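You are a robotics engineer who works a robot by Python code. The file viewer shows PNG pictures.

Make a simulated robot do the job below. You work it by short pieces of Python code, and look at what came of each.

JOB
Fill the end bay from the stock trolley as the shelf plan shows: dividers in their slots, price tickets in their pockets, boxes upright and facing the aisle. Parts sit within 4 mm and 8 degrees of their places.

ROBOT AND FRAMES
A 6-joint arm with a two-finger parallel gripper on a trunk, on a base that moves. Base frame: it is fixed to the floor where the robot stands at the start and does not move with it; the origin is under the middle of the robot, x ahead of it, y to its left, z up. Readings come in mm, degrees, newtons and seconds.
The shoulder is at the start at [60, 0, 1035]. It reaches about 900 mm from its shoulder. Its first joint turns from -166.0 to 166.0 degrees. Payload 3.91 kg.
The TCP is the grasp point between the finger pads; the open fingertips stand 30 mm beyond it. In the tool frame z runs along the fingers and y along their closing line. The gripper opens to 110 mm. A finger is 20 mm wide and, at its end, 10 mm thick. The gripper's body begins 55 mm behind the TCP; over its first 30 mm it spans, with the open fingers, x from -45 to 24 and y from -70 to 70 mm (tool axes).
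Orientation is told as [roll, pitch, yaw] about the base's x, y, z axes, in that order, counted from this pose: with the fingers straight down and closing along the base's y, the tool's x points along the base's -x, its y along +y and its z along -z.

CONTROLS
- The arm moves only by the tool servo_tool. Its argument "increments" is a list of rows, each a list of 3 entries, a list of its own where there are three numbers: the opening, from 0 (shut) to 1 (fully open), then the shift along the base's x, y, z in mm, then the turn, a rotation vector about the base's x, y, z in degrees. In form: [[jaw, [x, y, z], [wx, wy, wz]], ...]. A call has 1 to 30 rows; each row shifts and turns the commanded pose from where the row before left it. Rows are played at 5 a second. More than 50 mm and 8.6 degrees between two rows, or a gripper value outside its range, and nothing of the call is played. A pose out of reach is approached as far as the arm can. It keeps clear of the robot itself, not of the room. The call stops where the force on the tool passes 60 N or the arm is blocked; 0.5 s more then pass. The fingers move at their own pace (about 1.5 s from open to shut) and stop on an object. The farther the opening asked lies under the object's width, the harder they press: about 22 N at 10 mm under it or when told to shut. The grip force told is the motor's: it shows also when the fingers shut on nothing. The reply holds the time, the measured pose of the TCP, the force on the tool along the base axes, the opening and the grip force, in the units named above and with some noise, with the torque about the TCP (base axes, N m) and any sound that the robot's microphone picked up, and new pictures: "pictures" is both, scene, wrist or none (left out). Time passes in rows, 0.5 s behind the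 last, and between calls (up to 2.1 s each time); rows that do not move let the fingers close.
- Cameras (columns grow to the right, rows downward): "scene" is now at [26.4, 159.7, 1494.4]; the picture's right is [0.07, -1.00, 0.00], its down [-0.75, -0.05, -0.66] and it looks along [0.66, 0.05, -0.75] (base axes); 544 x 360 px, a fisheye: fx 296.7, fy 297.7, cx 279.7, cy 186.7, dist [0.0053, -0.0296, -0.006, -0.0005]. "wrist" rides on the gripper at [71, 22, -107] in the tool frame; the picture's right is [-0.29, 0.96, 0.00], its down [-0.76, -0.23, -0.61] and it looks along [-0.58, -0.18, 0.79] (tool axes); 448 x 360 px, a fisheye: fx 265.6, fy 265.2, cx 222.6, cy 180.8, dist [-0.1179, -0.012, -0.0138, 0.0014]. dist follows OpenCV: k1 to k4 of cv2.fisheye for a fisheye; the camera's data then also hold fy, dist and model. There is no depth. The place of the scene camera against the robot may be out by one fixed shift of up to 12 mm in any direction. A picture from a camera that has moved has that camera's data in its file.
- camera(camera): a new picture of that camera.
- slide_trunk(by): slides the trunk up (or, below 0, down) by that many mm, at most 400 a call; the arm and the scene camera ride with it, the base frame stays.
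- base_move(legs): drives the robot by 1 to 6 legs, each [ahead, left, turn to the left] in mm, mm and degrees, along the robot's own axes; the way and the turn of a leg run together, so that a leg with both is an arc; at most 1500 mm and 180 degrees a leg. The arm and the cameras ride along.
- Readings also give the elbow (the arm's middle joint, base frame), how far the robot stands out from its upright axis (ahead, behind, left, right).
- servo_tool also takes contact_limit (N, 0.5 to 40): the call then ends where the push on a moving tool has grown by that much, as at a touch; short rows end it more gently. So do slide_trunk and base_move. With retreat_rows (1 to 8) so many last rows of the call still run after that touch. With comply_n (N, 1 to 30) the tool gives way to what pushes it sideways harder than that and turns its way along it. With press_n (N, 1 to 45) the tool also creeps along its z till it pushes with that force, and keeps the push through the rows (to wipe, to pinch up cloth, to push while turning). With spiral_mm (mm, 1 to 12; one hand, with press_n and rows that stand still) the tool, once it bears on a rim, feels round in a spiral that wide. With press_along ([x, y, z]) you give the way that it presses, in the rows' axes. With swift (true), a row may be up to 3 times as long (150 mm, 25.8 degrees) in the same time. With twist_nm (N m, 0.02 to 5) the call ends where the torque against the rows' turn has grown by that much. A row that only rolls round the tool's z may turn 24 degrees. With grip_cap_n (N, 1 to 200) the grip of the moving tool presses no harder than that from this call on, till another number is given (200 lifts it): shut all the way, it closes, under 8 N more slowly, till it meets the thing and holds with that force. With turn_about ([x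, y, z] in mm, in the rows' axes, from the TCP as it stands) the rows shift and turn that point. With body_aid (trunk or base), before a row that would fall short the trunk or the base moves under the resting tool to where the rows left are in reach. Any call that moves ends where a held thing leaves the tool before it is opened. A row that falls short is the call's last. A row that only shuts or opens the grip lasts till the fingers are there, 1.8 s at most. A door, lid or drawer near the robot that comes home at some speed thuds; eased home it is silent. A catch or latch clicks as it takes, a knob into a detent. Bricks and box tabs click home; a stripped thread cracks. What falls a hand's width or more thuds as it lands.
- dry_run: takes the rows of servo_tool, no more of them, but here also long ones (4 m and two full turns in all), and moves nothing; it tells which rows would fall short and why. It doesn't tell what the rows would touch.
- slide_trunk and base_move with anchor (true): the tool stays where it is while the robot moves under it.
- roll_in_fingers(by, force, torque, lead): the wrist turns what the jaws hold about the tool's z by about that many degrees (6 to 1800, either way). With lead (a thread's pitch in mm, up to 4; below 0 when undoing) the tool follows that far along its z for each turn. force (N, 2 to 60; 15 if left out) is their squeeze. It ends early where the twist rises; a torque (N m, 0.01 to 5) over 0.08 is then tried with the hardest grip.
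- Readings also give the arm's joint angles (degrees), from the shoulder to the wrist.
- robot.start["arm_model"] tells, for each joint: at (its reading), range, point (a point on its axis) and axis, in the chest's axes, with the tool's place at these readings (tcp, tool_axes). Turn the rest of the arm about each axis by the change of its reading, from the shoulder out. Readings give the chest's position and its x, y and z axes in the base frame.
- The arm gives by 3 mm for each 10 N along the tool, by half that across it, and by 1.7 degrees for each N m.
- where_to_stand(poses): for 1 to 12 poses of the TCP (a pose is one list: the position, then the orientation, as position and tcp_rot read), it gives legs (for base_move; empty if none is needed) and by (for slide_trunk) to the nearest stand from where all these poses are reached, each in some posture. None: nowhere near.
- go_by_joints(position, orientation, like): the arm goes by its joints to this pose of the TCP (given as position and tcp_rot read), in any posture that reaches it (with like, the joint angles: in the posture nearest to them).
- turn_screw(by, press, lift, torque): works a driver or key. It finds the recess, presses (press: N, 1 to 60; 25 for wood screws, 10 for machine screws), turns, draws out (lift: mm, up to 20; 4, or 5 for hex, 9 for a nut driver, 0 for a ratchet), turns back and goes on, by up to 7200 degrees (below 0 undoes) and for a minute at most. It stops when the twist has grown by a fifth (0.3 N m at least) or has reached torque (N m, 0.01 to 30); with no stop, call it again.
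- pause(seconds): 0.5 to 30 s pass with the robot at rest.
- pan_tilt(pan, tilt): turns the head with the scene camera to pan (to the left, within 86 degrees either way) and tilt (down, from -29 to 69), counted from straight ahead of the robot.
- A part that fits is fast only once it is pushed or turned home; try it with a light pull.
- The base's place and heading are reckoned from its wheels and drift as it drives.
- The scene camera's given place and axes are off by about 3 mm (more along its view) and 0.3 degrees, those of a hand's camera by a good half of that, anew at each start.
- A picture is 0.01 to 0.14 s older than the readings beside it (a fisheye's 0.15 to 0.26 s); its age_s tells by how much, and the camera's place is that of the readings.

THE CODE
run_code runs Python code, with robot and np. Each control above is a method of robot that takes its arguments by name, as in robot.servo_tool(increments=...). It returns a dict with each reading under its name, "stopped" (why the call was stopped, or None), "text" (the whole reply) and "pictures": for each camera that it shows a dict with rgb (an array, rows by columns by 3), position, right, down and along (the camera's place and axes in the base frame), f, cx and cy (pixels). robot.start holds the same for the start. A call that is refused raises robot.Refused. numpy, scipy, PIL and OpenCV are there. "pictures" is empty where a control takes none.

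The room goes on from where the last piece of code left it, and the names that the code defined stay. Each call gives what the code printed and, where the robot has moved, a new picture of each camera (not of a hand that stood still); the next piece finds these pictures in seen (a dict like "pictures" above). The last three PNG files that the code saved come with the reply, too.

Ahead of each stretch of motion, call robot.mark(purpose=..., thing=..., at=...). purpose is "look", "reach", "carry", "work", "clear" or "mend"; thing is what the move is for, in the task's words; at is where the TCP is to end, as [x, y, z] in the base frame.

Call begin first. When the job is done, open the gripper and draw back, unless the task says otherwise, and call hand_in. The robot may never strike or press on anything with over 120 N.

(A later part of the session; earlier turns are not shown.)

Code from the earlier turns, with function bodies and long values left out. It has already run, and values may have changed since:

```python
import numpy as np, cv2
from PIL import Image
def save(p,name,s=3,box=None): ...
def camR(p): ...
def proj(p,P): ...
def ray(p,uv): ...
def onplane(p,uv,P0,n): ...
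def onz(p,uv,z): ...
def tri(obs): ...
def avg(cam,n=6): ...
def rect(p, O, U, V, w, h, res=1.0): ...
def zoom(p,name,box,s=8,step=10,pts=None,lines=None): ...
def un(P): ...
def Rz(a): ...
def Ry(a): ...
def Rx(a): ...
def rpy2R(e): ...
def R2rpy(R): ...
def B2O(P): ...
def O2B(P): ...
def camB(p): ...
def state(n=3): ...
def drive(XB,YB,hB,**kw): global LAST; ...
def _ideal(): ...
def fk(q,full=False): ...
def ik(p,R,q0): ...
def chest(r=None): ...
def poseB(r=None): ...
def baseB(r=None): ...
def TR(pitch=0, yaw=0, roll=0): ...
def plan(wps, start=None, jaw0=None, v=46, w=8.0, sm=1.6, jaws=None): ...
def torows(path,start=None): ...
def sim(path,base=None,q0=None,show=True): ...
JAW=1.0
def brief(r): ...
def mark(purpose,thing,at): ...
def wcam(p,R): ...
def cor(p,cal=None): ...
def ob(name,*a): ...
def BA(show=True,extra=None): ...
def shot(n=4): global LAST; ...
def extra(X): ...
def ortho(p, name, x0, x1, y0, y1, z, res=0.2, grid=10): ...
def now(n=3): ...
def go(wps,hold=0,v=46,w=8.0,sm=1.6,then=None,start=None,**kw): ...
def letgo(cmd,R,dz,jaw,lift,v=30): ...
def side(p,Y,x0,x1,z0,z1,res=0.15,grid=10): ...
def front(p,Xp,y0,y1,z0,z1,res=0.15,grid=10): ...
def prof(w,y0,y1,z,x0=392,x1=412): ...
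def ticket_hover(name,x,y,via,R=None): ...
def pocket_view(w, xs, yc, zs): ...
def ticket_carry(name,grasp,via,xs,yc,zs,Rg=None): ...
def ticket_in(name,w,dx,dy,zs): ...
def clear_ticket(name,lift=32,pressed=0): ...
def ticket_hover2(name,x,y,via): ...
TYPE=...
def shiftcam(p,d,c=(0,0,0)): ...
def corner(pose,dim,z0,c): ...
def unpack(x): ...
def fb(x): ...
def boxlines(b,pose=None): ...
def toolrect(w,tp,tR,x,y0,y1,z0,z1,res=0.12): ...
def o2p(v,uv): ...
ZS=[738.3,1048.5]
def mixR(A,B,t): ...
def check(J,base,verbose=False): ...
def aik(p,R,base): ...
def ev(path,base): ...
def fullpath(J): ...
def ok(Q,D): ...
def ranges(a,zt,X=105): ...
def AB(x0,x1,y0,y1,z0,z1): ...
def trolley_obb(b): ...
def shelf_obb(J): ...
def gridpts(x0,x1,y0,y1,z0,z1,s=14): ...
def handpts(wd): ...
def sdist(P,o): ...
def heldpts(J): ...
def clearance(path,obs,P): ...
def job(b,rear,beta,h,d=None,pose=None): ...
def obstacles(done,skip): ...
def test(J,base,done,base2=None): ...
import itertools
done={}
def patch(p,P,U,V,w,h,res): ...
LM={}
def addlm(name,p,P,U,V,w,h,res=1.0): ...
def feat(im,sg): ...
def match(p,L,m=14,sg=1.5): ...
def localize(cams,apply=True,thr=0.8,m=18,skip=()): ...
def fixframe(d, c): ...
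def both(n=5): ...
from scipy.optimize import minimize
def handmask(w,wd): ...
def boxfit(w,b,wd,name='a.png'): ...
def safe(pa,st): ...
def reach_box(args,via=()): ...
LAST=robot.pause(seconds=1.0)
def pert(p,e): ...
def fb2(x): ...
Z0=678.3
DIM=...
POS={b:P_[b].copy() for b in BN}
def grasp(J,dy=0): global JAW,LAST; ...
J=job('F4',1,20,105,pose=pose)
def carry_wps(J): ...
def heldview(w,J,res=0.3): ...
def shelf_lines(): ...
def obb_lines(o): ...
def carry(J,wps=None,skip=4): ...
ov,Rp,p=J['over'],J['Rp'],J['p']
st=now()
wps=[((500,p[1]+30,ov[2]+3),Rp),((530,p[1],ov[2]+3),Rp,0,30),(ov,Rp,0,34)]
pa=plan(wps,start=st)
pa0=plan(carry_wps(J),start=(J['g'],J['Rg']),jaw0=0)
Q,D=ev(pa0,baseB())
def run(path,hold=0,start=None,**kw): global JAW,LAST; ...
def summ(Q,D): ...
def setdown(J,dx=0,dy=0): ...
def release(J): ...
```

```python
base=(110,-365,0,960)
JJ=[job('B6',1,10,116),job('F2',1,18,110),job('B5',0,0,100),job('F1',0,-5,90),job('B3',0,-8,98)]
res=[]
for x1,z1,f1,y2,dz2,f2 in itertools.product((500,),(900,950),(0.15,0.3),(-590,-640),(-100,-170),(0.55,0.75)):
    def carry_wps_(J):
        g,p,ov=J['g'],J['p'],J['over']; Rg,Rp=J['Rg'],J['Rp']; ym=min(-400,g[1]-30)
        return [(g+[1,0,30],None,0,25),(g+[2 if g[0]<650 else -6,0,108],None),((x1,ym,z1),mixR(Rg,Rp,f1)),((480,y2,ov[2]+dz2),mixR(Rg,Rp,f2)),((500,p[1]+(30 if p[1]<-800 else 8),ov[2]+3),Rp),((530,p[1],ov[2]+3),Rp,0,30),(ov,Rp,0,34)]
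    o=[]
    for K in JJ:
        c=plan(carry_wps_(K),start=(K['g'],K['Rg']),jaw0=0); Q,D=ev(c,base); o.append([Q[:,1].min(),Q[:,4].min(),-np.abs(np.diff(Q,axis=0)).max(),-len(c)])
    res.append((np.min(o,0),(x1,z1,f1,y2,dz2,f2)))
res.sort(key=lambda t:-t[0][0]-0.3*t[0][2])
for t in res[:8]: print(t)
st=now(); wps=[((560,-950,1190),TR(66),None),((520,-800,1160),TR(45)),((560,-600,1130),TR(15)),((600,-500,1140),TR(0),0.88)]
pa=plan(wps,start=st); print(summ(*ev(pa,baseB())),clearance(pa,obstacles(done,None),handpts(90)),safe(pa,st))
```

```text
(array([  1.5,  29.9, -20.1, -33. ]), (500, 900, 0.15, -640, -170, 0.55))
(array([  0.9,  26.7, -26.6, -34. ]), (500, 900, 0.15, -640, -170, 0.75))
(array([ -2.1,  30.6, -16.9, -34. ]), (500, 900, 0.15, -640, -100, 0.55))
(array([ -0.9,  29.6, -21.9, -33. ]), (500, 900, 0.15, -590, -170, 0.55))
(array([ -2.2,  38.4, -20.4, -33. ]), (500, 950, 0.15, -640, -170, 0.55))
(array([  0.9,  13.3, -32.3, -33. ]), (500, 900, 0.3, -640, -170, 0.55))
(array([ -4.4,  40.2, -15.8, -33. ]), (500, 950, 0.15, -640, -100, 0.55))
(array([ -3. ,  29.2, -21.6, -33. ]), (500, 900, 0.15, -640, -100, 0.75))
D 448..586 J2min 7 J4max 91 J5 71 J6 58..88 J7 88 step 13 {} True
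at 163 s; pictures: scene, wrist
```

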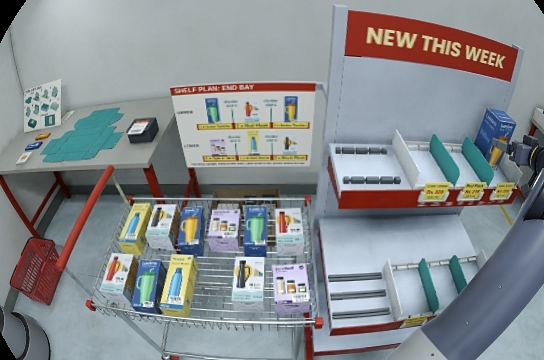

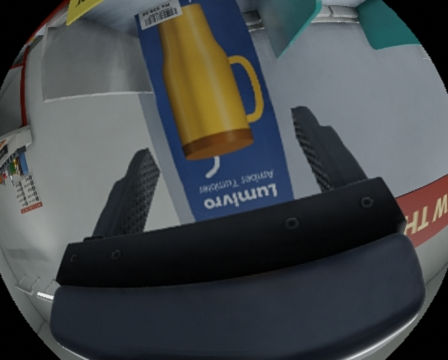

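```python
def carry_wps(J):
    g,p,ov=J['g'],J['p'],J['over']; Rg,Rp=J['Rg'],J['Rp']; wps=[(g+[1,0,30],None,0,25),(g+[2 if g[0]<650 else -6,0,108],None)]
    if J['lv']==0:
        xm=470 if J['rear'] else 400
        ym=min(g[1]-90,-440)
        wps+=[((xm+20,ym,925),mixR(Rg,Rp,0.4)),((xm,min(ym-150,-620),ov[2]+12),mixR(Rg,Rp,0.93)),((xm+5,p[1]+12,ov[2]+4),Rp),(ov,Rp,0,25)]
    else:
        ym=min(-400,g[1]-30)
        wps+=[((500,ym,940),mixR(Rg,Rp,0.15)),((478,-640,ov[2]-130),mixR(Rg,Rp,0.55)),((498,p[1]+(30 if p[1]<-800 else 8),ov[2]+3),Rp),((530,p[1],ov[2]+3),Rp,0,30),(ov,Rp,0,34)]
    return wps
mark('reach','Red Flask box',job('B6',1,10,116)['g'])
r=run(pa,start=st)
if not r['stopped']:
    r=drive(112,-365,0); brief(r)
    LAST=robot.slide_trunk(by=-75); brief(LAST)
    s,w=both(); localize([s],apply=False); localize([w],apply=False); localize([s,w]); print(baseB())
```

```text
stop: None | p [ 600.3 -499.8 1136.5] rpy [-0.2 -0.1 -0.1] | F [-0.3  0.1  0.4] w 96.6 gf 0.0 | q [ 1.5 20.9 71.2 -0.2 87.8 -1.3] base [ 106.4 -490.    -0.  1033.9] {}
leg [  5.6 125. ] 0.02987469178734159
stop: None | p [ 607.1 -373.4 1136.9] rpy [ 0.  -0.1 -0. ] | F [-1.   0.6 -0.2] w 96.6 gf 0.1 | q [ 1.5 20.8 71.4  0.  87.7 -1.3] base [ 111.9 -361.9    0.2 1036.2] {}
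stop: None | p [ 607.7 -372.9 1062.9] rpy [ 0.  -0.1 -0. ] | F [-0.4 -0.2 -0.9] w 96.6 gf 0.1 | q [ 1.5 20.8 71.3  0.  87.7 -1.3] base [ 111.7 -362.     0.2  959.2] {}
fix [-2.51, 0.44, -0.28, -0.05, -0.04, 0.05] n 14 rms px 0.33
   [(0, 'B1', [1.1, 1.9, 0.0], 0.98), (0, 'B2', [1.1, 1.5, 0.0], 0.98), (0, 'B3', [0.3, 1.4, 0.0], 0.96), (0, 'B4', [3.5, 2.0, 0.0], 0.93), (0, 'B5', [1.5, 2.1, 0.0], 0.97), (0, 'B6', [3.5, 1.8, 0.0], 0.97), (0, 'F1', [-0.0, 0.4, 0.0], 0.99), (0, 'F2', [0.2, -0.5, 0.0], 0.98), (0, 'F3', [1.8, 1.7, 0.0], 0.97), (0, 'F5', [2.6, 0.8, 0.0], 0.98), (0, 'F6', [3.5, -0.6, 0.0], 0.96), (0, 'plan0', [-0.0, 5.0, 1.9], 0.97), (0, 'plan2', [-0.0, 5.1, 2.2], 0.89), (0, 'capFL', [1.7, 2.4, -0.0], 0.95)]
fix [-0.43, 0.08, -0.17, 0.01, -0.04, -0.03] n 4 rms px 0.19
   [(0, 'B1', [-0.2, 4.4, 0.0], 0.9), (0, 'B2', [-0.3, 3.4, 0.0], 0.97), (0, 'B3', [-1.3, 2.5, 0.0], 0.96), (0, 'B6', [0.9, 2.0, 0.0], 0.98)]
fix [-1.25, 0.25, -0.21, -0.1, -0.01, 0.08, -0.04, -0.01, -0.02] n 18 rms px 0.31
   [(0, 'B1', [1.1, 1.9, 0.0], 0.98), (0, 'B2', [1.1, 1.5, 0.0], 0.98), (0, 'B3', [0.3, 1.4, 0.0], 0.96), (0, 'B4', [3.5, 2.0, 0.0], 0.93), (0, 'B5', [1.5, 2.1, 0.0], 0.97), (0, 'B6', [3.5, 1.8, 0.0], 0.97), (0, 'F1', [-0.0, 0.4, 0.0], 0.99), (0, 'F2', [0.2, -0.5, 0.0], 0.98), (0, 'F3', [1.8, 1.7, 0.0], 0.97), (0, 'F5', [2.6, 0.8, 0.0], 0.98), (0, 'F6', [3.5, -0.6, 0.0], 0.96), (0, 'plan0', [-0.0, 5.0, 1.9], 0.97), (0, 'plan2', [-0.0, 5.1, 2.2], 0.89), (0, 'capFL', [1.7, 2.4, -0.0], 0.95), (1, 'B1', [-0.2, 4.4, 0.0], 0.9), (1, 'B2', [-0.3, 3.4, 0.0], 0.97), (1, 'B3', [-1.3, 2.5, 0.0], 0.96), (1, 'B6', [0.9, 2.0, 0.0], 0.98)]
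[ 110.5 -361.7   -0.   959.2]
at 170 s; pictures: scene, wrist
```

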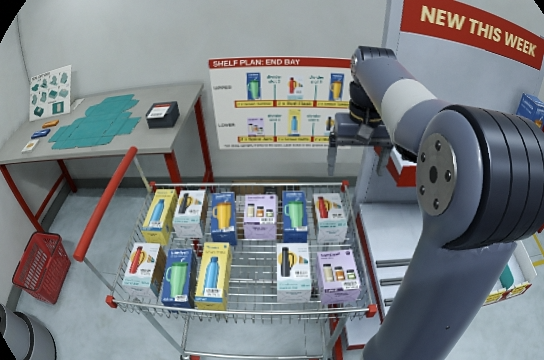

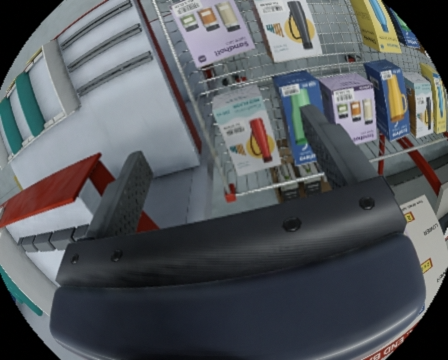

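```python
def reach_box(args,via=(),auto=True,dy=0,opening=None):
    J=job(*args); 
    if opening: J['open']=opening/110
    hov=J['g']+[0,dy,48]
    mark('reach',J['name'],J['g']); st=now()
    via=[(v[0],v[1],J['open'])+tuple(v[3:]) for v in via]
    pa=plan(via+[(hov+[-4,0,26],J['Rg'],J['open']),(hov,J['Rg'],J['open'],14)],start=st)
    print('clear',clearance(pa,obstacles(done,None),handpts(J['open']*110)),summ(*ev(pa,baseB())),len(pa))
    if not safe(pa,st): return None
    r=run(pa,start=st,hold=2)
    if r['stopped']: return None
    w=cor(shot(4)); pose,q=boxfit(w,J['b'],r['grip_width'],'c.png')
    J2=job(*args,pose=pose); J2['open']=J['open']; J2['args']=args; J2['w']=w; print('tp',w['tp'],'grasp',J2['g']); J2['ok']=False
    if auto and q>0.86 and np.abs(pose-POS[J['b']])[:2].max()<4.5 and abs(pose[2]-POS[J['b']][2])<2: J2['ok']=grasp(J2,dy)
    return J2
J=reach_box(('B6',1,10,116),via=[((700,-372,940),TR(-5,1),None)])
print(J['ok'])
```

```text
clear {'plan': '16@10', 'tr_r': '15@10', 'B6': '12@10'} D 535..674 J2min 22 J4max 71 J5 1 J6 83..92 J7 3 step 10 11
stop: None | p [ 807.1 -372.1  790. ] rpy [ 0.2 10.1  2.9] | F [ 0.6 -0.8  0.2] w 96.6 gf 0.1 | q [ 0.6 76.1 23.  -0.5 90.9 -3.4] base [ 110.5 -361.7   -0.   959.5] {}
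B6 offset [2.95, -0.1, 0.97] ncc 0.695 seen 1.00
tp [ 808.2 -371.5  790.4] grasp [ 810.3 -371.1  743.3]
False
at 173 s; pictures: scene, wrist, c.png
```

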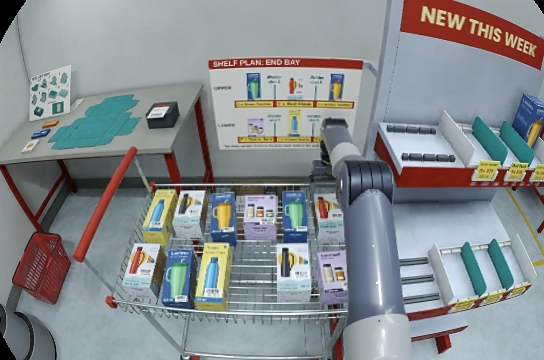

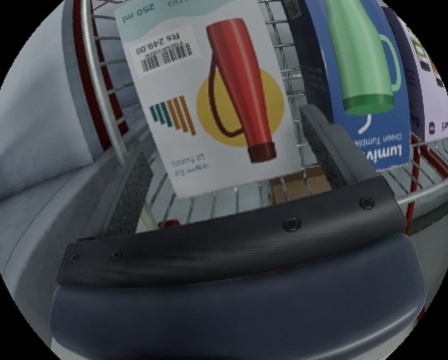

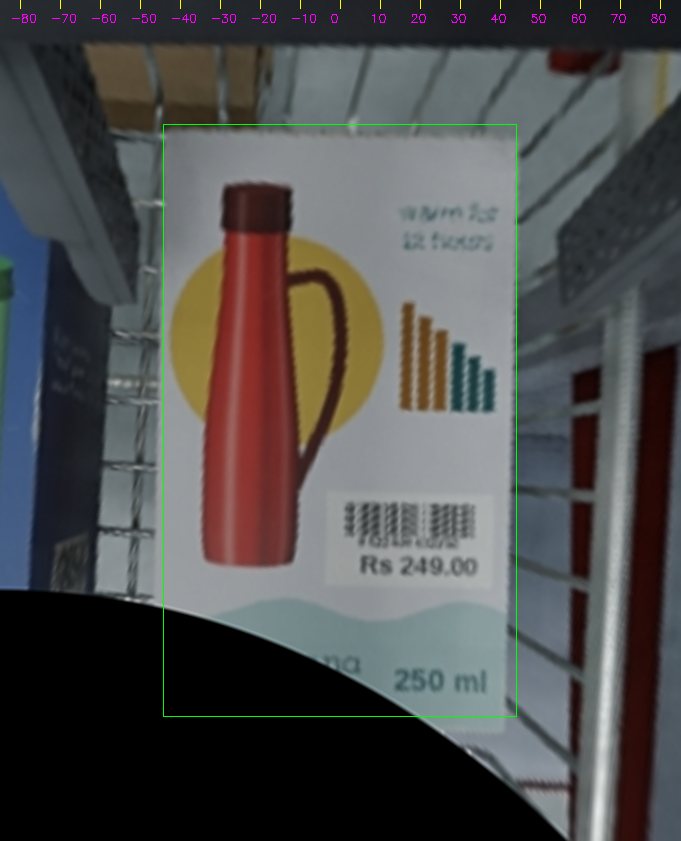

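```python
def boxfit(w,b,wd,name='a.png',x0=(0,0,0)):
    L=LM[b]; W_,H_,D_=DIM[TYPE[b]]; T=cv2.GaussianBlur(L['T'].astype(np.float32),(0,0),0.6); M=dict(w); m=(1-handmask(w,wd))*255; m[:3]=0; m[:,:3]=0; m[:,-3:]=0; M['rgb']=m
    def get(p,x,ww=L['w'],hh=L['h'],res=1.0):
        H=Rz(POS[b][2]+x[2]); return patch(p,[POS[b][0]+x[0],POS[b][1]+x[1],Z0+D_],-H[:,1],-H[:,0],ww,hh,res)
    wb=dict(w); wb['rgb']=cv2.GaussianBlur(w['rgb'],(0,0),1.6).astype(np.float32); x=np.array(x0,float)
    for it in range(2):
        mk=cv2.erode((get(M,x)>245).astype(np.uint8),np.ones((9,9),np.uint8),borderValue=1)>0
        def cost(x):
            I=get(wb,x)[mk]; t=T[mk]; I=I/I.mean(0)-1; t=t/t.mean(0)-1
            return 1-(I*t).sum()/np.sqrt((I*I).sum()*(t*t).sum())
        s=minimize(cost,x,method='Nelder-Mead',options=dict(initial_simplex=x+np.array([[0,0,0],[2,0,0],[0,2,0],[0,0,1.]]),xatol=0.05,fatol=1e-5)); x=s.x
    res=0.33; ww,hh=170,210; im=np.ascontiguousarray(get(w,x,ww,hh,res))
    cv2.rectangle(im,(int((ww-W_)/2/res),int((hh-H_)/2/res)),(int((ww+W_)/2/res),int((hh+H_)/2/res)),(0,255,0),1)
    for k in range(-80,81,10): u=int((ww/2+k)/res); cv2.line(im,(u,0),(u,8),(255,255,0),1); cv2.putText(im,str(k),(u-10,22),0,0.35,(255,0,255),1)
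    Image.fromarray(im).save(name); print(b,'offset',np.round(x,2).tolist(),'ncc %.3f'%(1-s.fun),'seen %.2f'%mk.mean()); return POS[b]+x,1-s.fun
w=cor(shot(4)); pose,q=boxfit(w,'B6',96.6,'c.png'); op=J['open']; J=job('B6',1,10,116,pose=pose); J['open']=op; print(J['g'])
if q>0.9 and np.abs(pose-POS['B6']).max()<4: print(grasp(J)); Image.fromarray(heldview(J['wg'],J)).save('a.png')
```

```text
B6 offset [1.22, 0.33, -0.02] ncc 0.930 seen 0.87
[ 808.6 -371.4  743.3]
clear {'plan': '15@0', 'tr_r': '8@8', 'B5': '9@10'}
stop: None | p [ 807.3 -371.   742.2] rpy [-0.1 10.1  2.3] | F [-0.8  0.4  0.1] w 96.6 gf 0.1 | q [ 0.6 80.1 23.1 -0.4 86.8 -2.8] base [ 110.5 -361.7   -0.   959.5] {}
stop: None | p [ 807.1 -370.9  742.5] rpy [-0.1 10.2  2.3] | F [-0.3 -0.8 -0.1] w 88.2 gf 21.6 | q [ 0.5 80.2 22.9 -0.5 87.  -2.8] base [ 110.5 -361.7   -0.   959.5] {}
mean force [0.09, 0.06, 0.29]
True
at 177 s; pictures: scene, wrist, c.png, a.png
```

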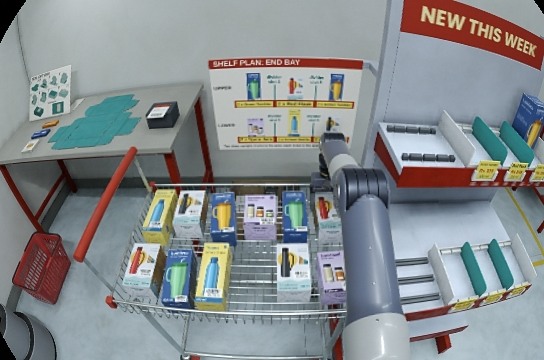

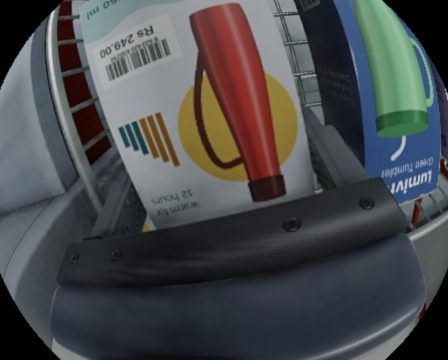

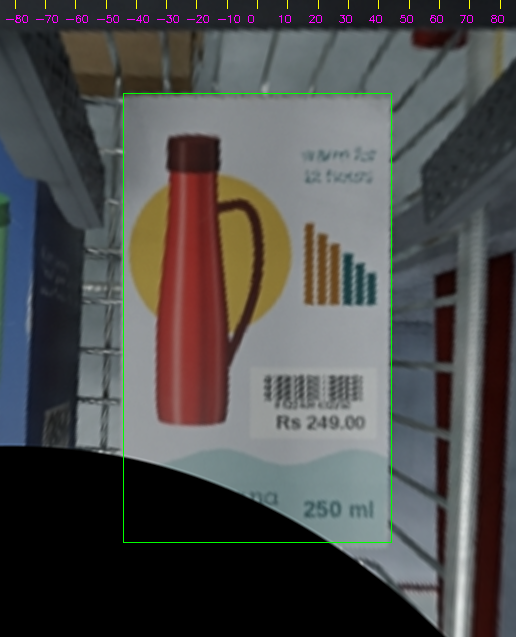

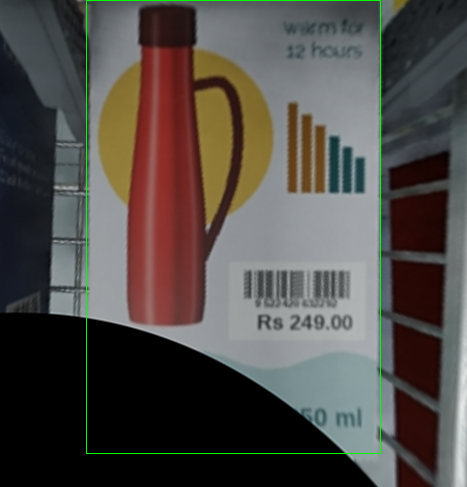

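```python
import inspect
print({k:(np.round(v,1) if isinstance(v,np.ndarray) else v) for k,v in J.items()})
print(now())
```

```text
{'b': 'B6', 'rear': 1, 'beta': 10, 'h': 116, 'd': 5, 'W': np.float64(88.3), 'H': np.float64(148.0), 'D': np.float64(70.0), 'lv': 1, 'name': 'Red Flask box', 'g': array([ 808.6, -371.4,  743.3]), 'Rg': array([[-1. , -0. , -0.2],
       [-0. ,  1. , -0. ],
       [ 0.2,  0. , -1. ]]), 'hov': array([ 819.4, -370.9,  804.4]), 'open': np.float64(0.8754545454545454), 'p': array([ 704.8, -839.3, 1164.5]), 'Rp': array([[-0.2, -0. ,  1. ],
       [-0. ,  1. ,  0. ],
       [-1. ,  0. , -0.2]]), 'over': array([ 704.8, -839.3, 1212.5]), 'wg': {'position': array([ 756.1, -350.4,  858.3]), 'right': array([ 0.3,  1. , -0. ]), 'down': array([ 0.9, -0.2,  0.5]), 'along': array([ 0.4, -0.2, -0.9]), 'f': 265.6, 'cx': 222.6, 'cy': 180.8, 'fy': 265.2, 'dist': array([-0.1, -0. , -0. ,  0. ]), 'model': 'fisheye', 'age_s': 0.184, 'rgb': array([[[1, 1, 1],
        [0, 1, 0],
        [0, 0, 0],
        ...,
        [0, 0, 1],
        [0, 0, 0],
        [0, 0, 0]],

       [[0, 0, 0],
        [0, 0, 0],
        [0, 0, 0],
        ...,
        [0, 0, 0],
        [0, 0, 0],
        [0, 0, 0]],

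       [[0, 0, 0],
        [1, 1, 1],
        [0, 0, 0],
        ...,
        [0, 0, 0],
        [0, 0, 0],
        [0, 0, 0]],

       ...,

       [[0, 0, 0],
        [0, 0, 0],
        [0, 0, 0],
        ...,
        [0, 0, 1],
        [0, 0, 0],
        [0, 1, 1]],

       [[0, 0, 0],
        [0, 0, 0],
        [0, 0, 0],
        ...,
        [0, 0, 0],
        [0, 0, 0],
        [0, 0, 0]],

       [[0, 0, 0],
        [0, 0, 0],
        [0, 0, 0],
        ...,
        [0, 0, 0],
        [0, 0, 0],
        [0, 0, 0]]], shape=(360, 448, 3), dtype=uint8), 'tR': array([[-1. , -0. , -0.2],
       [-0. ,  1. , -0. ],
       [ 0.2,  0. , -1. ]]), 'tp': array([ 807.9, -370.8,  743.1])}}
(array([ 807.9, -370.8,  743.1]), array([[-1. , -0. , -0.2],
       [-0. ,  1. , -0. ],
       [ 0.2,  0. , -1. ]]))
at 177 s; pictures: none, as the robot has not moved
```

```python
r=carry(J)
```

```text
30 D 367..675 J2min 1 J4max 107 J5 80 J6 57..93 J7 90 step 16 hand {} box {'div11': '12@20', 'div12': '14@22'}
stop: None | p [ 704.  -838.8 1214. ] rpy [ -1.5 -80.3   1.9] | F [-0.5 -0.  -2.6] w 88.2 gf 22.2 | q [ 55.   46.6  35.4  73.3  57.8 -74.5] base [ 110.5 -361.6   -0.   959.9] {}
tp [ 703.6 -839.9 1214. ] want [ 704.8 -839.3 1212.5]
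at 184 s; pictures: scene, wrist, a.png, b.png
```

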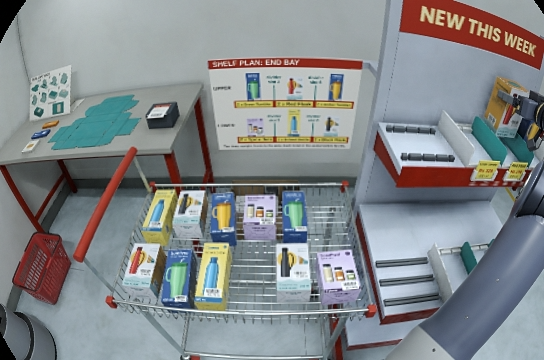

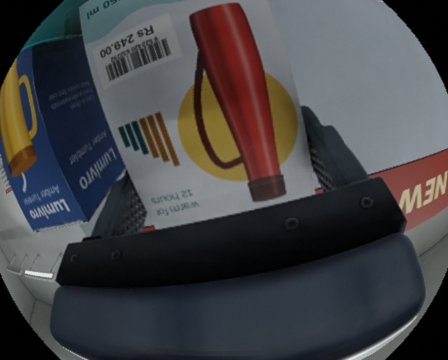

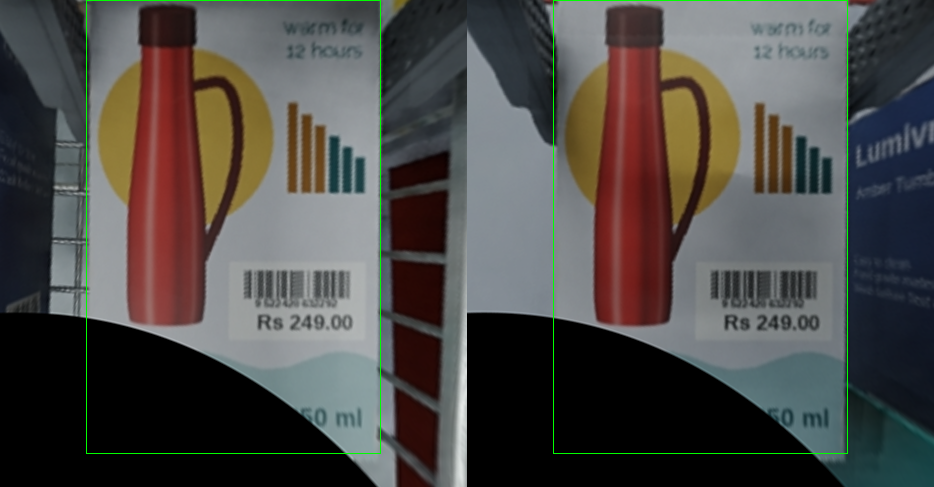

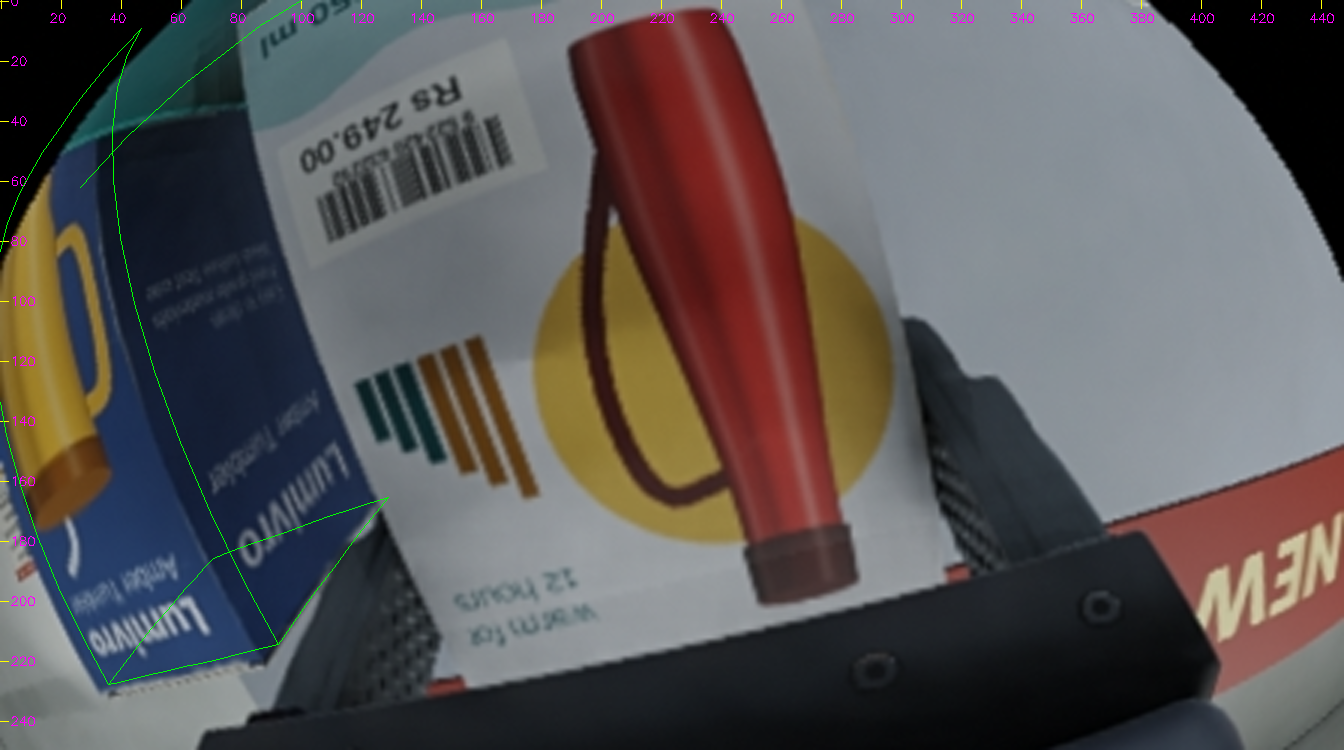

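```python
if setdown(J): release(J)
```

```text
stop: stopped in row 12: the force on the tool changed by as much as was asked; the commanded pose now lies on the row's line, as far along as the tool got | p [ 705.3 -838.9 1168.2] rpy [ -0.1 -80.2   0.5] | F [-0.3  0.1  1.1] w 88.2 gf 21.6 | q [ 54.8  46.9  42.7  77.9  55.8 -82.8] base [ 110.5 -361.6   -0.   959.9] {}
above nominal 3.4 [ 705.  -838.4 1167.9] stopped
stop: None | p [ 653.7 -839.3 1177.5] rpy [  0.1 -80.2   0.2] | F [-0.4 -0.1  0.1] w 99.7 gf 0.1 | q [ 59.2  41.5  50.3  79.7  59.7 -86.3] base [ 110.5 -361.6   -0.   959.9] {}
at 189 s; pictures: scene, wrist, a.png
```

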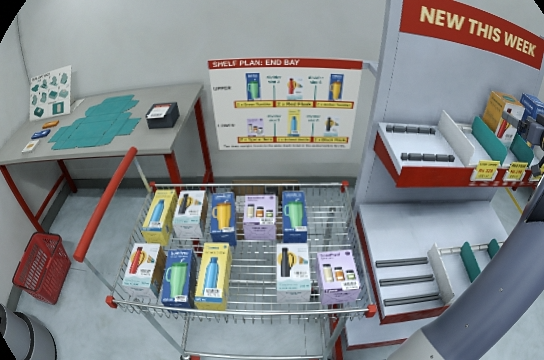

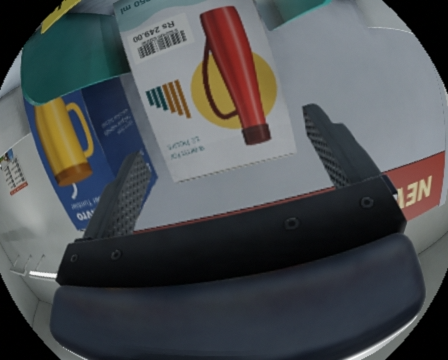

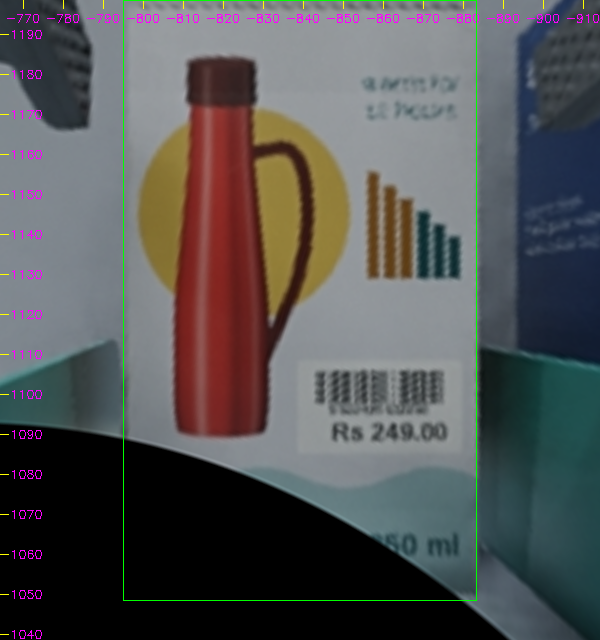

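```python
def tryreach(args,via,dy=0,opening=None,st=None,base=None):
    J=job(*args)
    if opening: J['open']=opening/110
    hov=J['g']+[0,dy,48]; st=st or now()
    via=[(v[0],v[1],J['open'])+tuple(v[3:]) for v in via]
    pa=plan(via+[(hov+[-4,0,26],J['Rg'],J['open']),(hov,J['Rg'],J['open'],14)],start=st)
    print(len(pa),summ(*ev(pa,base if base is not None else baseB())),clearance(pa,obstacles(done,None),handpts(J['open']*110)),'g',J['g'])
    return pa
print({b:np.round(POS[b],1).tolist() for b in POS}); print(baseB())
args=('F2',1,18,110)
for via in ([((570,-835,1190),TR(70)),((520,-740,1150),TR(45)),((540,-420,1000),TR(8)),((590,-100,890),TR(-12))],
            [((570,-835,1190),TR(70)),((520,-720,1150),TR(42)),((560,-400,980),TR(3))],
            [((570,-835,1190),TR(70)),((540,-680,1150),TR(42)),((570,-380,980),TR(3))]):
    tryreach(args,via)
```

```text
{'B1': [767.7, 183.2, 0.0], 'B2': [781.8, 77.4, 2.4], 'B3': [763.2, -36.3, 6.5], 'B4': [768.7, -155.1, 0.8], 'B5': [767.6, -262.6, 0.3], 'B6': [765.4, -373.5, 2.5], 'F1': [551.5, 178.3, 1.8], 'F2': [527.6, 63.0, 5.1], 'F3': [544.0, -36.2, -0.1], 'F4': [519.3, -152.2, 7.9], 'F5': [562.3, -252.3, 0.6], 'F6': [545.2, -372.5, 3.5]}
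[ 110.5 -361.6   -0.   959.9]
28 D 423..621 J2min 6 J4max 96 J5 77 J6 61..84 J7 85 step 9 {'F2': '12@27'} g [552.5  65.2 743.3]
28 D 438..621 J2min 8 J4max 93 J5 77 J6 61..84 J7 85 step 9 {'upper': '7@13', 'rack': '11@12', 'F2': '12@27'} g [552.5  65.2 743.3]
27 D 445..621 J2min 8 J4max 92 J5 77 J6 61..84 J7 85 step 9 {'upper': '12@12', 'rack': '10@12', 'F2': '12@26'} g [552.5  65.2 743.3]
at 189 s; pictures: none, as the robot has not moved
```

```python
J=reach_box(('F2',1,18,110),via=[((570,-835,1190),TR(70)),((515,-740,1150),TR(45)),((530,-420,1000),TR(8)),((545,-100,890),TR(-12))])
print(J and J['ok'])
```

```text
clear {'F2': '12@27'} D 413..621 J2min 5 J4max 98 J5 77 J6 61..84 J7 85 step 9 28
stop: None | p [554.   66.2 791.7] rpy [-0.1 17.7  4.7] | F [ 0.1 -0.7 -0.2] w 82.0 gf 0.1 | q [-44.3  65.6  45.5  11.1  82.8  36.6] base [ 110.5 -361.6   -0.   959. ] {}
F2 offset [-0.37, -0.63, -0.17] ncc 0.873 seen 0.81
tp [554.9  66.5 791. ] grasp [552.2  64.5 743.3]
clear {'F1': '14@10', 'F3': '9@9'}
stop: None | p [549.6  63.9 744.6] rpy [-0.3 18.1  5.1] | F [-0.2  0.1 -0.7] w 82.0 gf 0.0 | q [-44.3  69.6  46.3  11.4  78.6  35.4] base [ 110.5 -361.7   -0.   959. ] {}
stop: None | p [550.   63.5 744.6] rpy [-0.2 18.1  5.1] | F [ 1.1 -0.8  0.1] w 73.2 gf 21.6 | q [-44.2  69.6  46.4  11.5  78.5  35.4] base [ 110.5 -361.6   -0.   959. ] {}
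mean force [0.3, 0.4, 0.31]
True
at 200 s; pictures: scene, wrist, c.png
```

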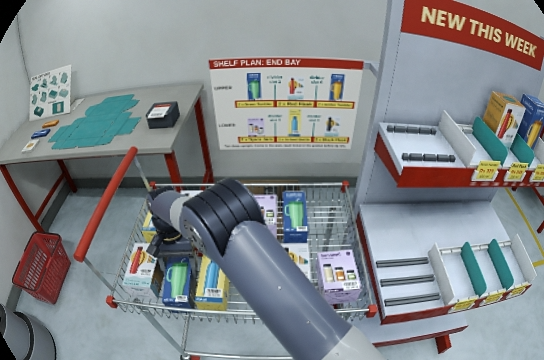

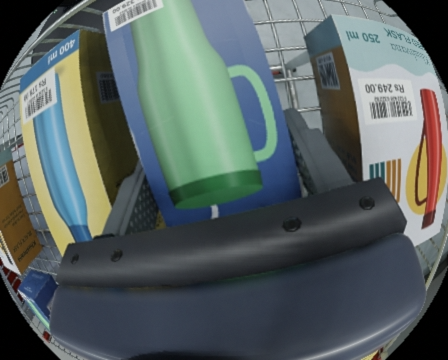

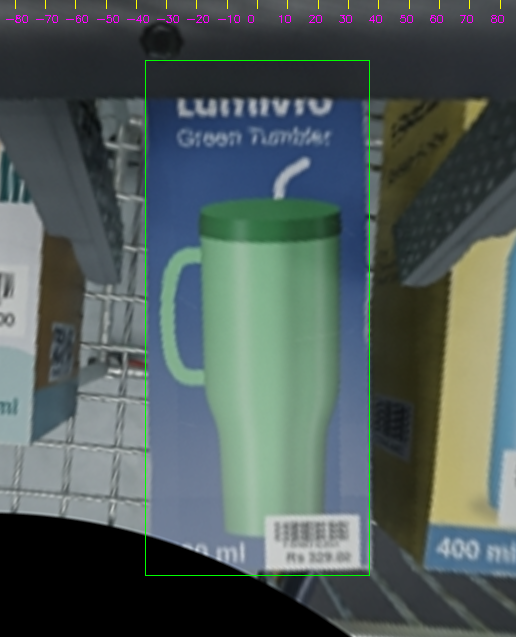

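```python
def trycarry(J,wps=None,skip=4,st=None,base=None):
    st=st or now(); pa=plan(wps or carry_wps(J),start=st); obs=obstacles(done,J['b'])
    print(len(pa),summ(*ev(pa,base if base is not None else baseB())),'hand',clearance(pa[skip:],obs,handpts(J['W'])),'box',clearance(pa[skip:],obs,heldpts(J))); return pa
pa=trycarry(J); print(J['p'],J['over'])
g,p,ov,Rg,Rp=J['g'],J['p'],J['over'],J['Rg'],J['Rp']
wps=[(g+[1,0,30],None,0,25),(g+[0,-5,108],None),((510,-330,940),mixR(Rg,Rp,0.15)),((478,-580,ov[2]-110),mixR(Rg,Rp,0.6)),((500,p[1]+12,ov[2]+3),Rp),((535,p[1],ov[2]+3),Rp,0,34),(ov,Rp,0,36)]
pa=trycarry(J,wps)
```

```text
33 D 391..624 J2min 4 J4max 103 J5 71 J6 50..87 J7 86 step 10 hand {} box {}
[ 704.8 -719.6 1158.5] [ 704.8 -719.6 1206.5]
30 D 382..621 J2min -3 J4max 105 J5 72 J6 50..86 J7 85 step 12 hand {} box {'upper': '14@10'}
at 200 s; pictures: none, as the robot has not moved
```

```python
wps=[(g+[1,0,30],None,0,25),(g+[0,-5,108],None),((508,-340,945),mixR(Rg,Rp,0.15)),((480,-590,ov[2]-105),mixR(Rg,Rp,0.56)),((502,p[1]+10,ov[2]+3),Rp),((535,p[1],ov[2]+3),Rp,0,34),(ov,Rp,0,36)]
pa=trycarry(J,wps)
r=carry(J,wps)
```

```text
31 D 390..621 J2min -2 J4max 103 J5 72 J6 50..86 J7 85 step 10 hand {} box {'upper': '15@11'}
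31 D 390..621 J2min -2 J4max 103 J5 72 J6 50..86 J7 85 step 10 hand {} box {'upper': '15@11'}
stop: None | p [ 702.3 -719.4 1207.2] rpy [ -0.3 -72.2   0.6] | F [-0.6  0.9 -1.2] w 73.2 gf 21.9 | q [ 46.5  29.8  58.4  65.   50.  -72.1] base [ 110.5 -361.7   -0.   958.9] {}
tp [ 703.  -720.4 1207.8] want [ 704.8 -719.6 1206.5]
at 208 s; pictures: scene, wrist, a.png, b.png
```

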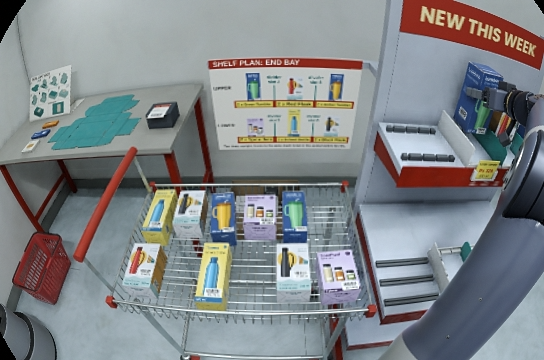

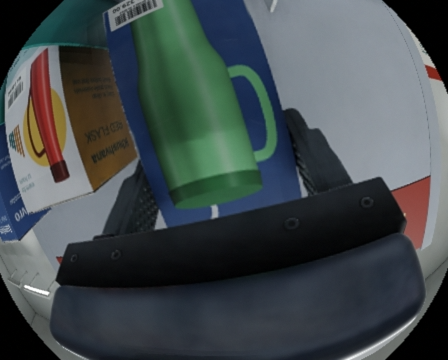

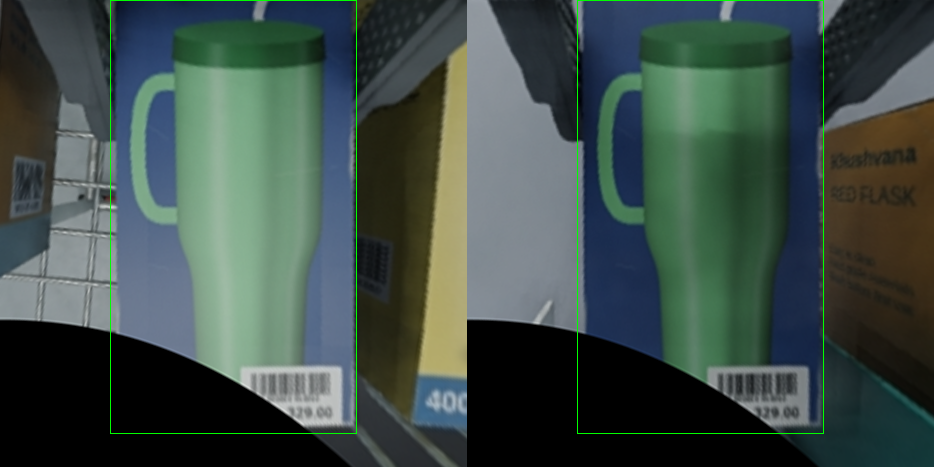

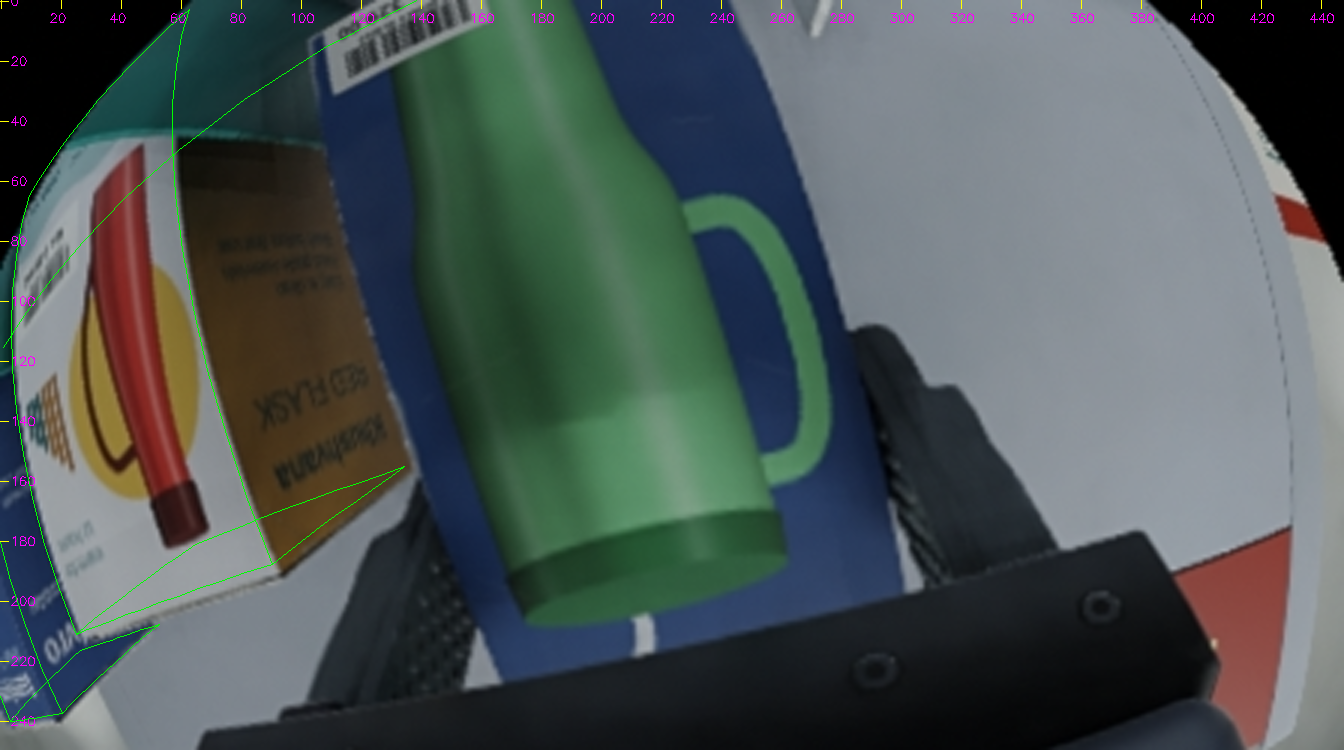

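```python
if setdown(J,dx=-1): release(J)
```

```text
stop: stopped in row 13: the force on the tool changed by as much as was asked; the commanded pose now lies on the row's line, as far along as the tool got | p [ 704.  -718.7 1156.8] rpy [ -0.1 -72.    0.5] | F [ 0.3  0.2 -1.9] w 73.2 gf 21.6 | q [ 46.3  30.9  65.2  71.1  47.  -81.5] base [ 110.5 -361.7   -0.   958.8] {}
above nominal -0.3 [ 705.4 -720.3 1158.2] stopped
stop: None | p [ 650.9 -719.7 1173.8] rpy [ -0.  -72.    0.2] | F [-0.5  0.6  0.3] w 86.5 gf 0.1 | q [ 51.1  25.   70.8  71.7  51.6 -83.1] base [ 110.5 -361.7   -0.   958.9] {}
at 212 s; pictures: scene, wrist, a.png
```

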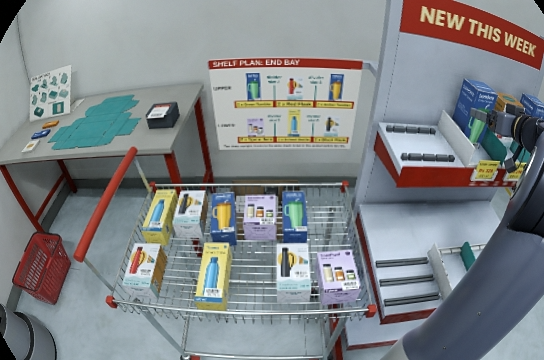

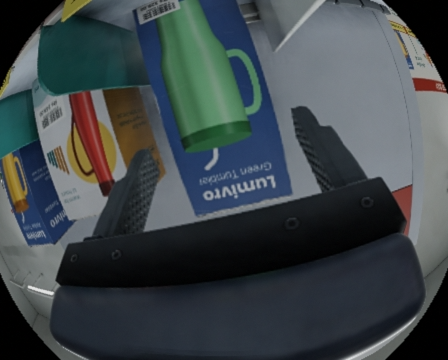

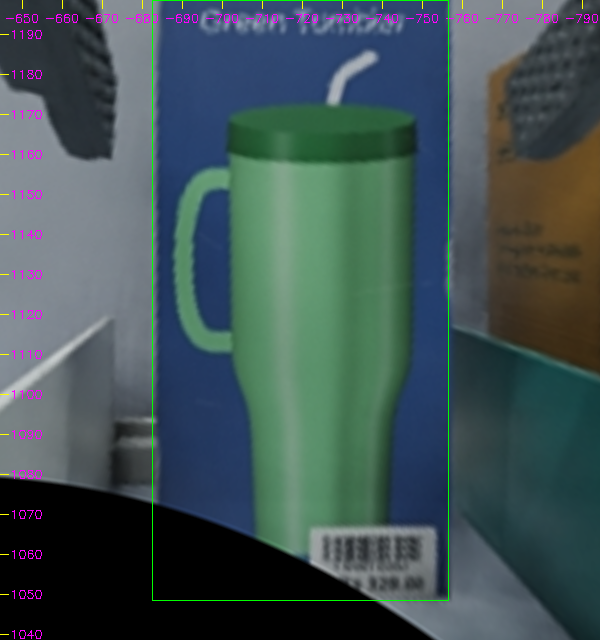

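```python
args=('B5',0,0,100)
for via in ([((570,-715,1190),TR(66)),((530,-600,1130),TR(42)),((570,-400,980),TR(16)),((700,-300,880),TR(3))],
            [((570,-715,1190),TR(66)),((530,-560,1130),TR(38)),((620,-360,960),TR(10))],
            [((575,-712,1190),TR(66)),((550,-520,1130),TR(36)),((660,-330,950),TR(8))]):
    tryreach(args,via,dy=-1.5)
```

```text
21 D 408..621 J2min 2 J4max 99 J5 70 J6 53..71 J7 82 step 10 {'upper': '12@10', 'B5': '13@20', 'B4': '16@20'} g [ 782.6 -262.5  743.3]
21 D 434..621 J2min 0 J4max 94 J5 70 J6 53..71 J7 82 step 10 {'upper': '-6@10', 'rack': '14@10', 'B5': '13@20', 'B4': '16@20'} g [ 782.6 -262.5  743.3]
20 D 448..621 J2min 0 J4max 91 J5 70 J6 53..71 J7 82 step 11 {'upper': '-12@8', 'rack': '-3@8', 'B5': '13@19', 'B4': '16@19'} g [ 782.6 -262.5  743.3]
at 212 s; pictures: none, as the robot has not moved
```

```python
J=reach_box(('B5',0,0,100),via=[((570,-715,1190),TR(66)),((525,-600,1130),TR(42)),((562,-385,980),TR(16)),((700,-295,880),TR(3))],dy=-1.5)
print(J and J['ok'])
if J and J['ok']: pa=trycarry(J)
```

```text
clear {'B5': '13@20', 'B4': '16@20'} D 399..621 J2min 1 J4max 101 J5 70 J6 53..71 J7 82 step 10 21
stop: None | p [ 784.2 -262.3  791.4] rpy [-0.5  0.1  0.2] | F [0.  1.1 0.2] w 82.1 gf 0.0 | q [-9.4 64.9 45.2 -0.3 70.   9.3] base [ 110.5 -361.7   -0.   959.6] {}
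B5 offset [0.62, -2.4, -0.2] ncc 0.874 seen 0.83
tp [ 784.1 -264.3  792.8] grasp [ 783.2 -265.   743.3]
clear {'B4': '7@8'}
stop: None | p [ 783.8 -265.8  741.2] rpy [0.1 0.2 0.2] | F [-1.1 -0.   0.3] w 82.1 gf 0.1 | q [-9.  69.2 45.9  0.2 65.   8.8] base [ 110.5 -361.7   -0.   959.6] {}
stop: None | p [ 783.6 -265.8  741.4] rpy [ 0.2 -0.3  0.6] | F [ 0.1 -0.5  0.1] w 73.5 gf 22.5 | q [-9.  68.9 46.4  0.3 64.4  8.2] base [ 110.5 -361.7   -0.   959.6] {}
mean force [-0.32, -0.26, 0.24]
True
27 D 332..620 J2min -2 J4max 114 J5 99 J6 46..72 J7 107 step 15 hand {} box {'upper': '14@10', 'sF2': '13@22'}
at 222 s; pictures: scene, wrist, c.png
```

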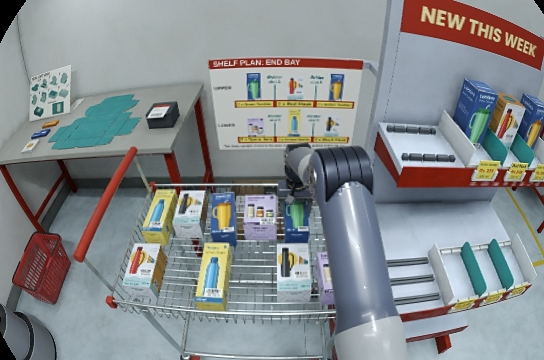

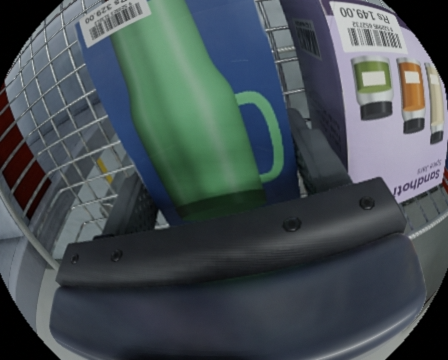

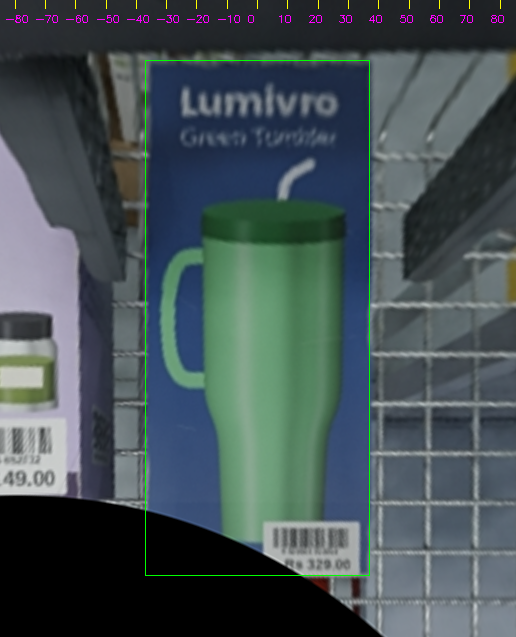

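```python
g,p,ov,Rg,Rp=J['g'],J['p'],J['over'],J['Rg'],J['Rp']
wps=[(g+[0,0,30],None,0,25),(g+[-8,0,108],None),((500,-395,935),mixR(Rg,Rp,0.15)),((480,-630,ov[2]-125),mixR(Rg,Rp,0.52)),((505,p[1]+6,ov[2]+2),mixR(Rg,Rp,0.95)),((540,p[1],ov[2]+3),Rp,0,30),(ov,Rp,0,30)]
pa=trycarry(J,wps)
c=clearance(pa[4:],obstacles(done,J['b']),heldpts(J))
if min([float(v.split('@')[0]) for v in c.values()]+[99])>=10: r=carry(J,wps)
```

```text
27 D 331..620 J2min -2 J4max 114 J5 99 J6 46..71 J7 107 step 14 hand {} box {'upper': '13@10', 'sF2': '13@22'}
27 D 331..620 J2min -2 J4max 114 J5 99 J6 46..71 J7 107 step 14 hand {} box {'upper': '13@10', 'sF2': '13@22'}
stop: None | p [ 622.2 -719.7 1196.3] rpy [ 35.1 -89.9 -34.8] | F [-0.  -0.4 -1.8] w 73.5 gf 22.1 | q [  55.1   23.    80.8   99.3   56.5 -106.5] base [ 110.5 -361.7   -0.   960.9] {}
tp [ 622.6 -718.7 1197.1] want [ 621.8 -719.6 1196.5]
at 228 s; pictures: scene, wrist, a.png, b.png
```

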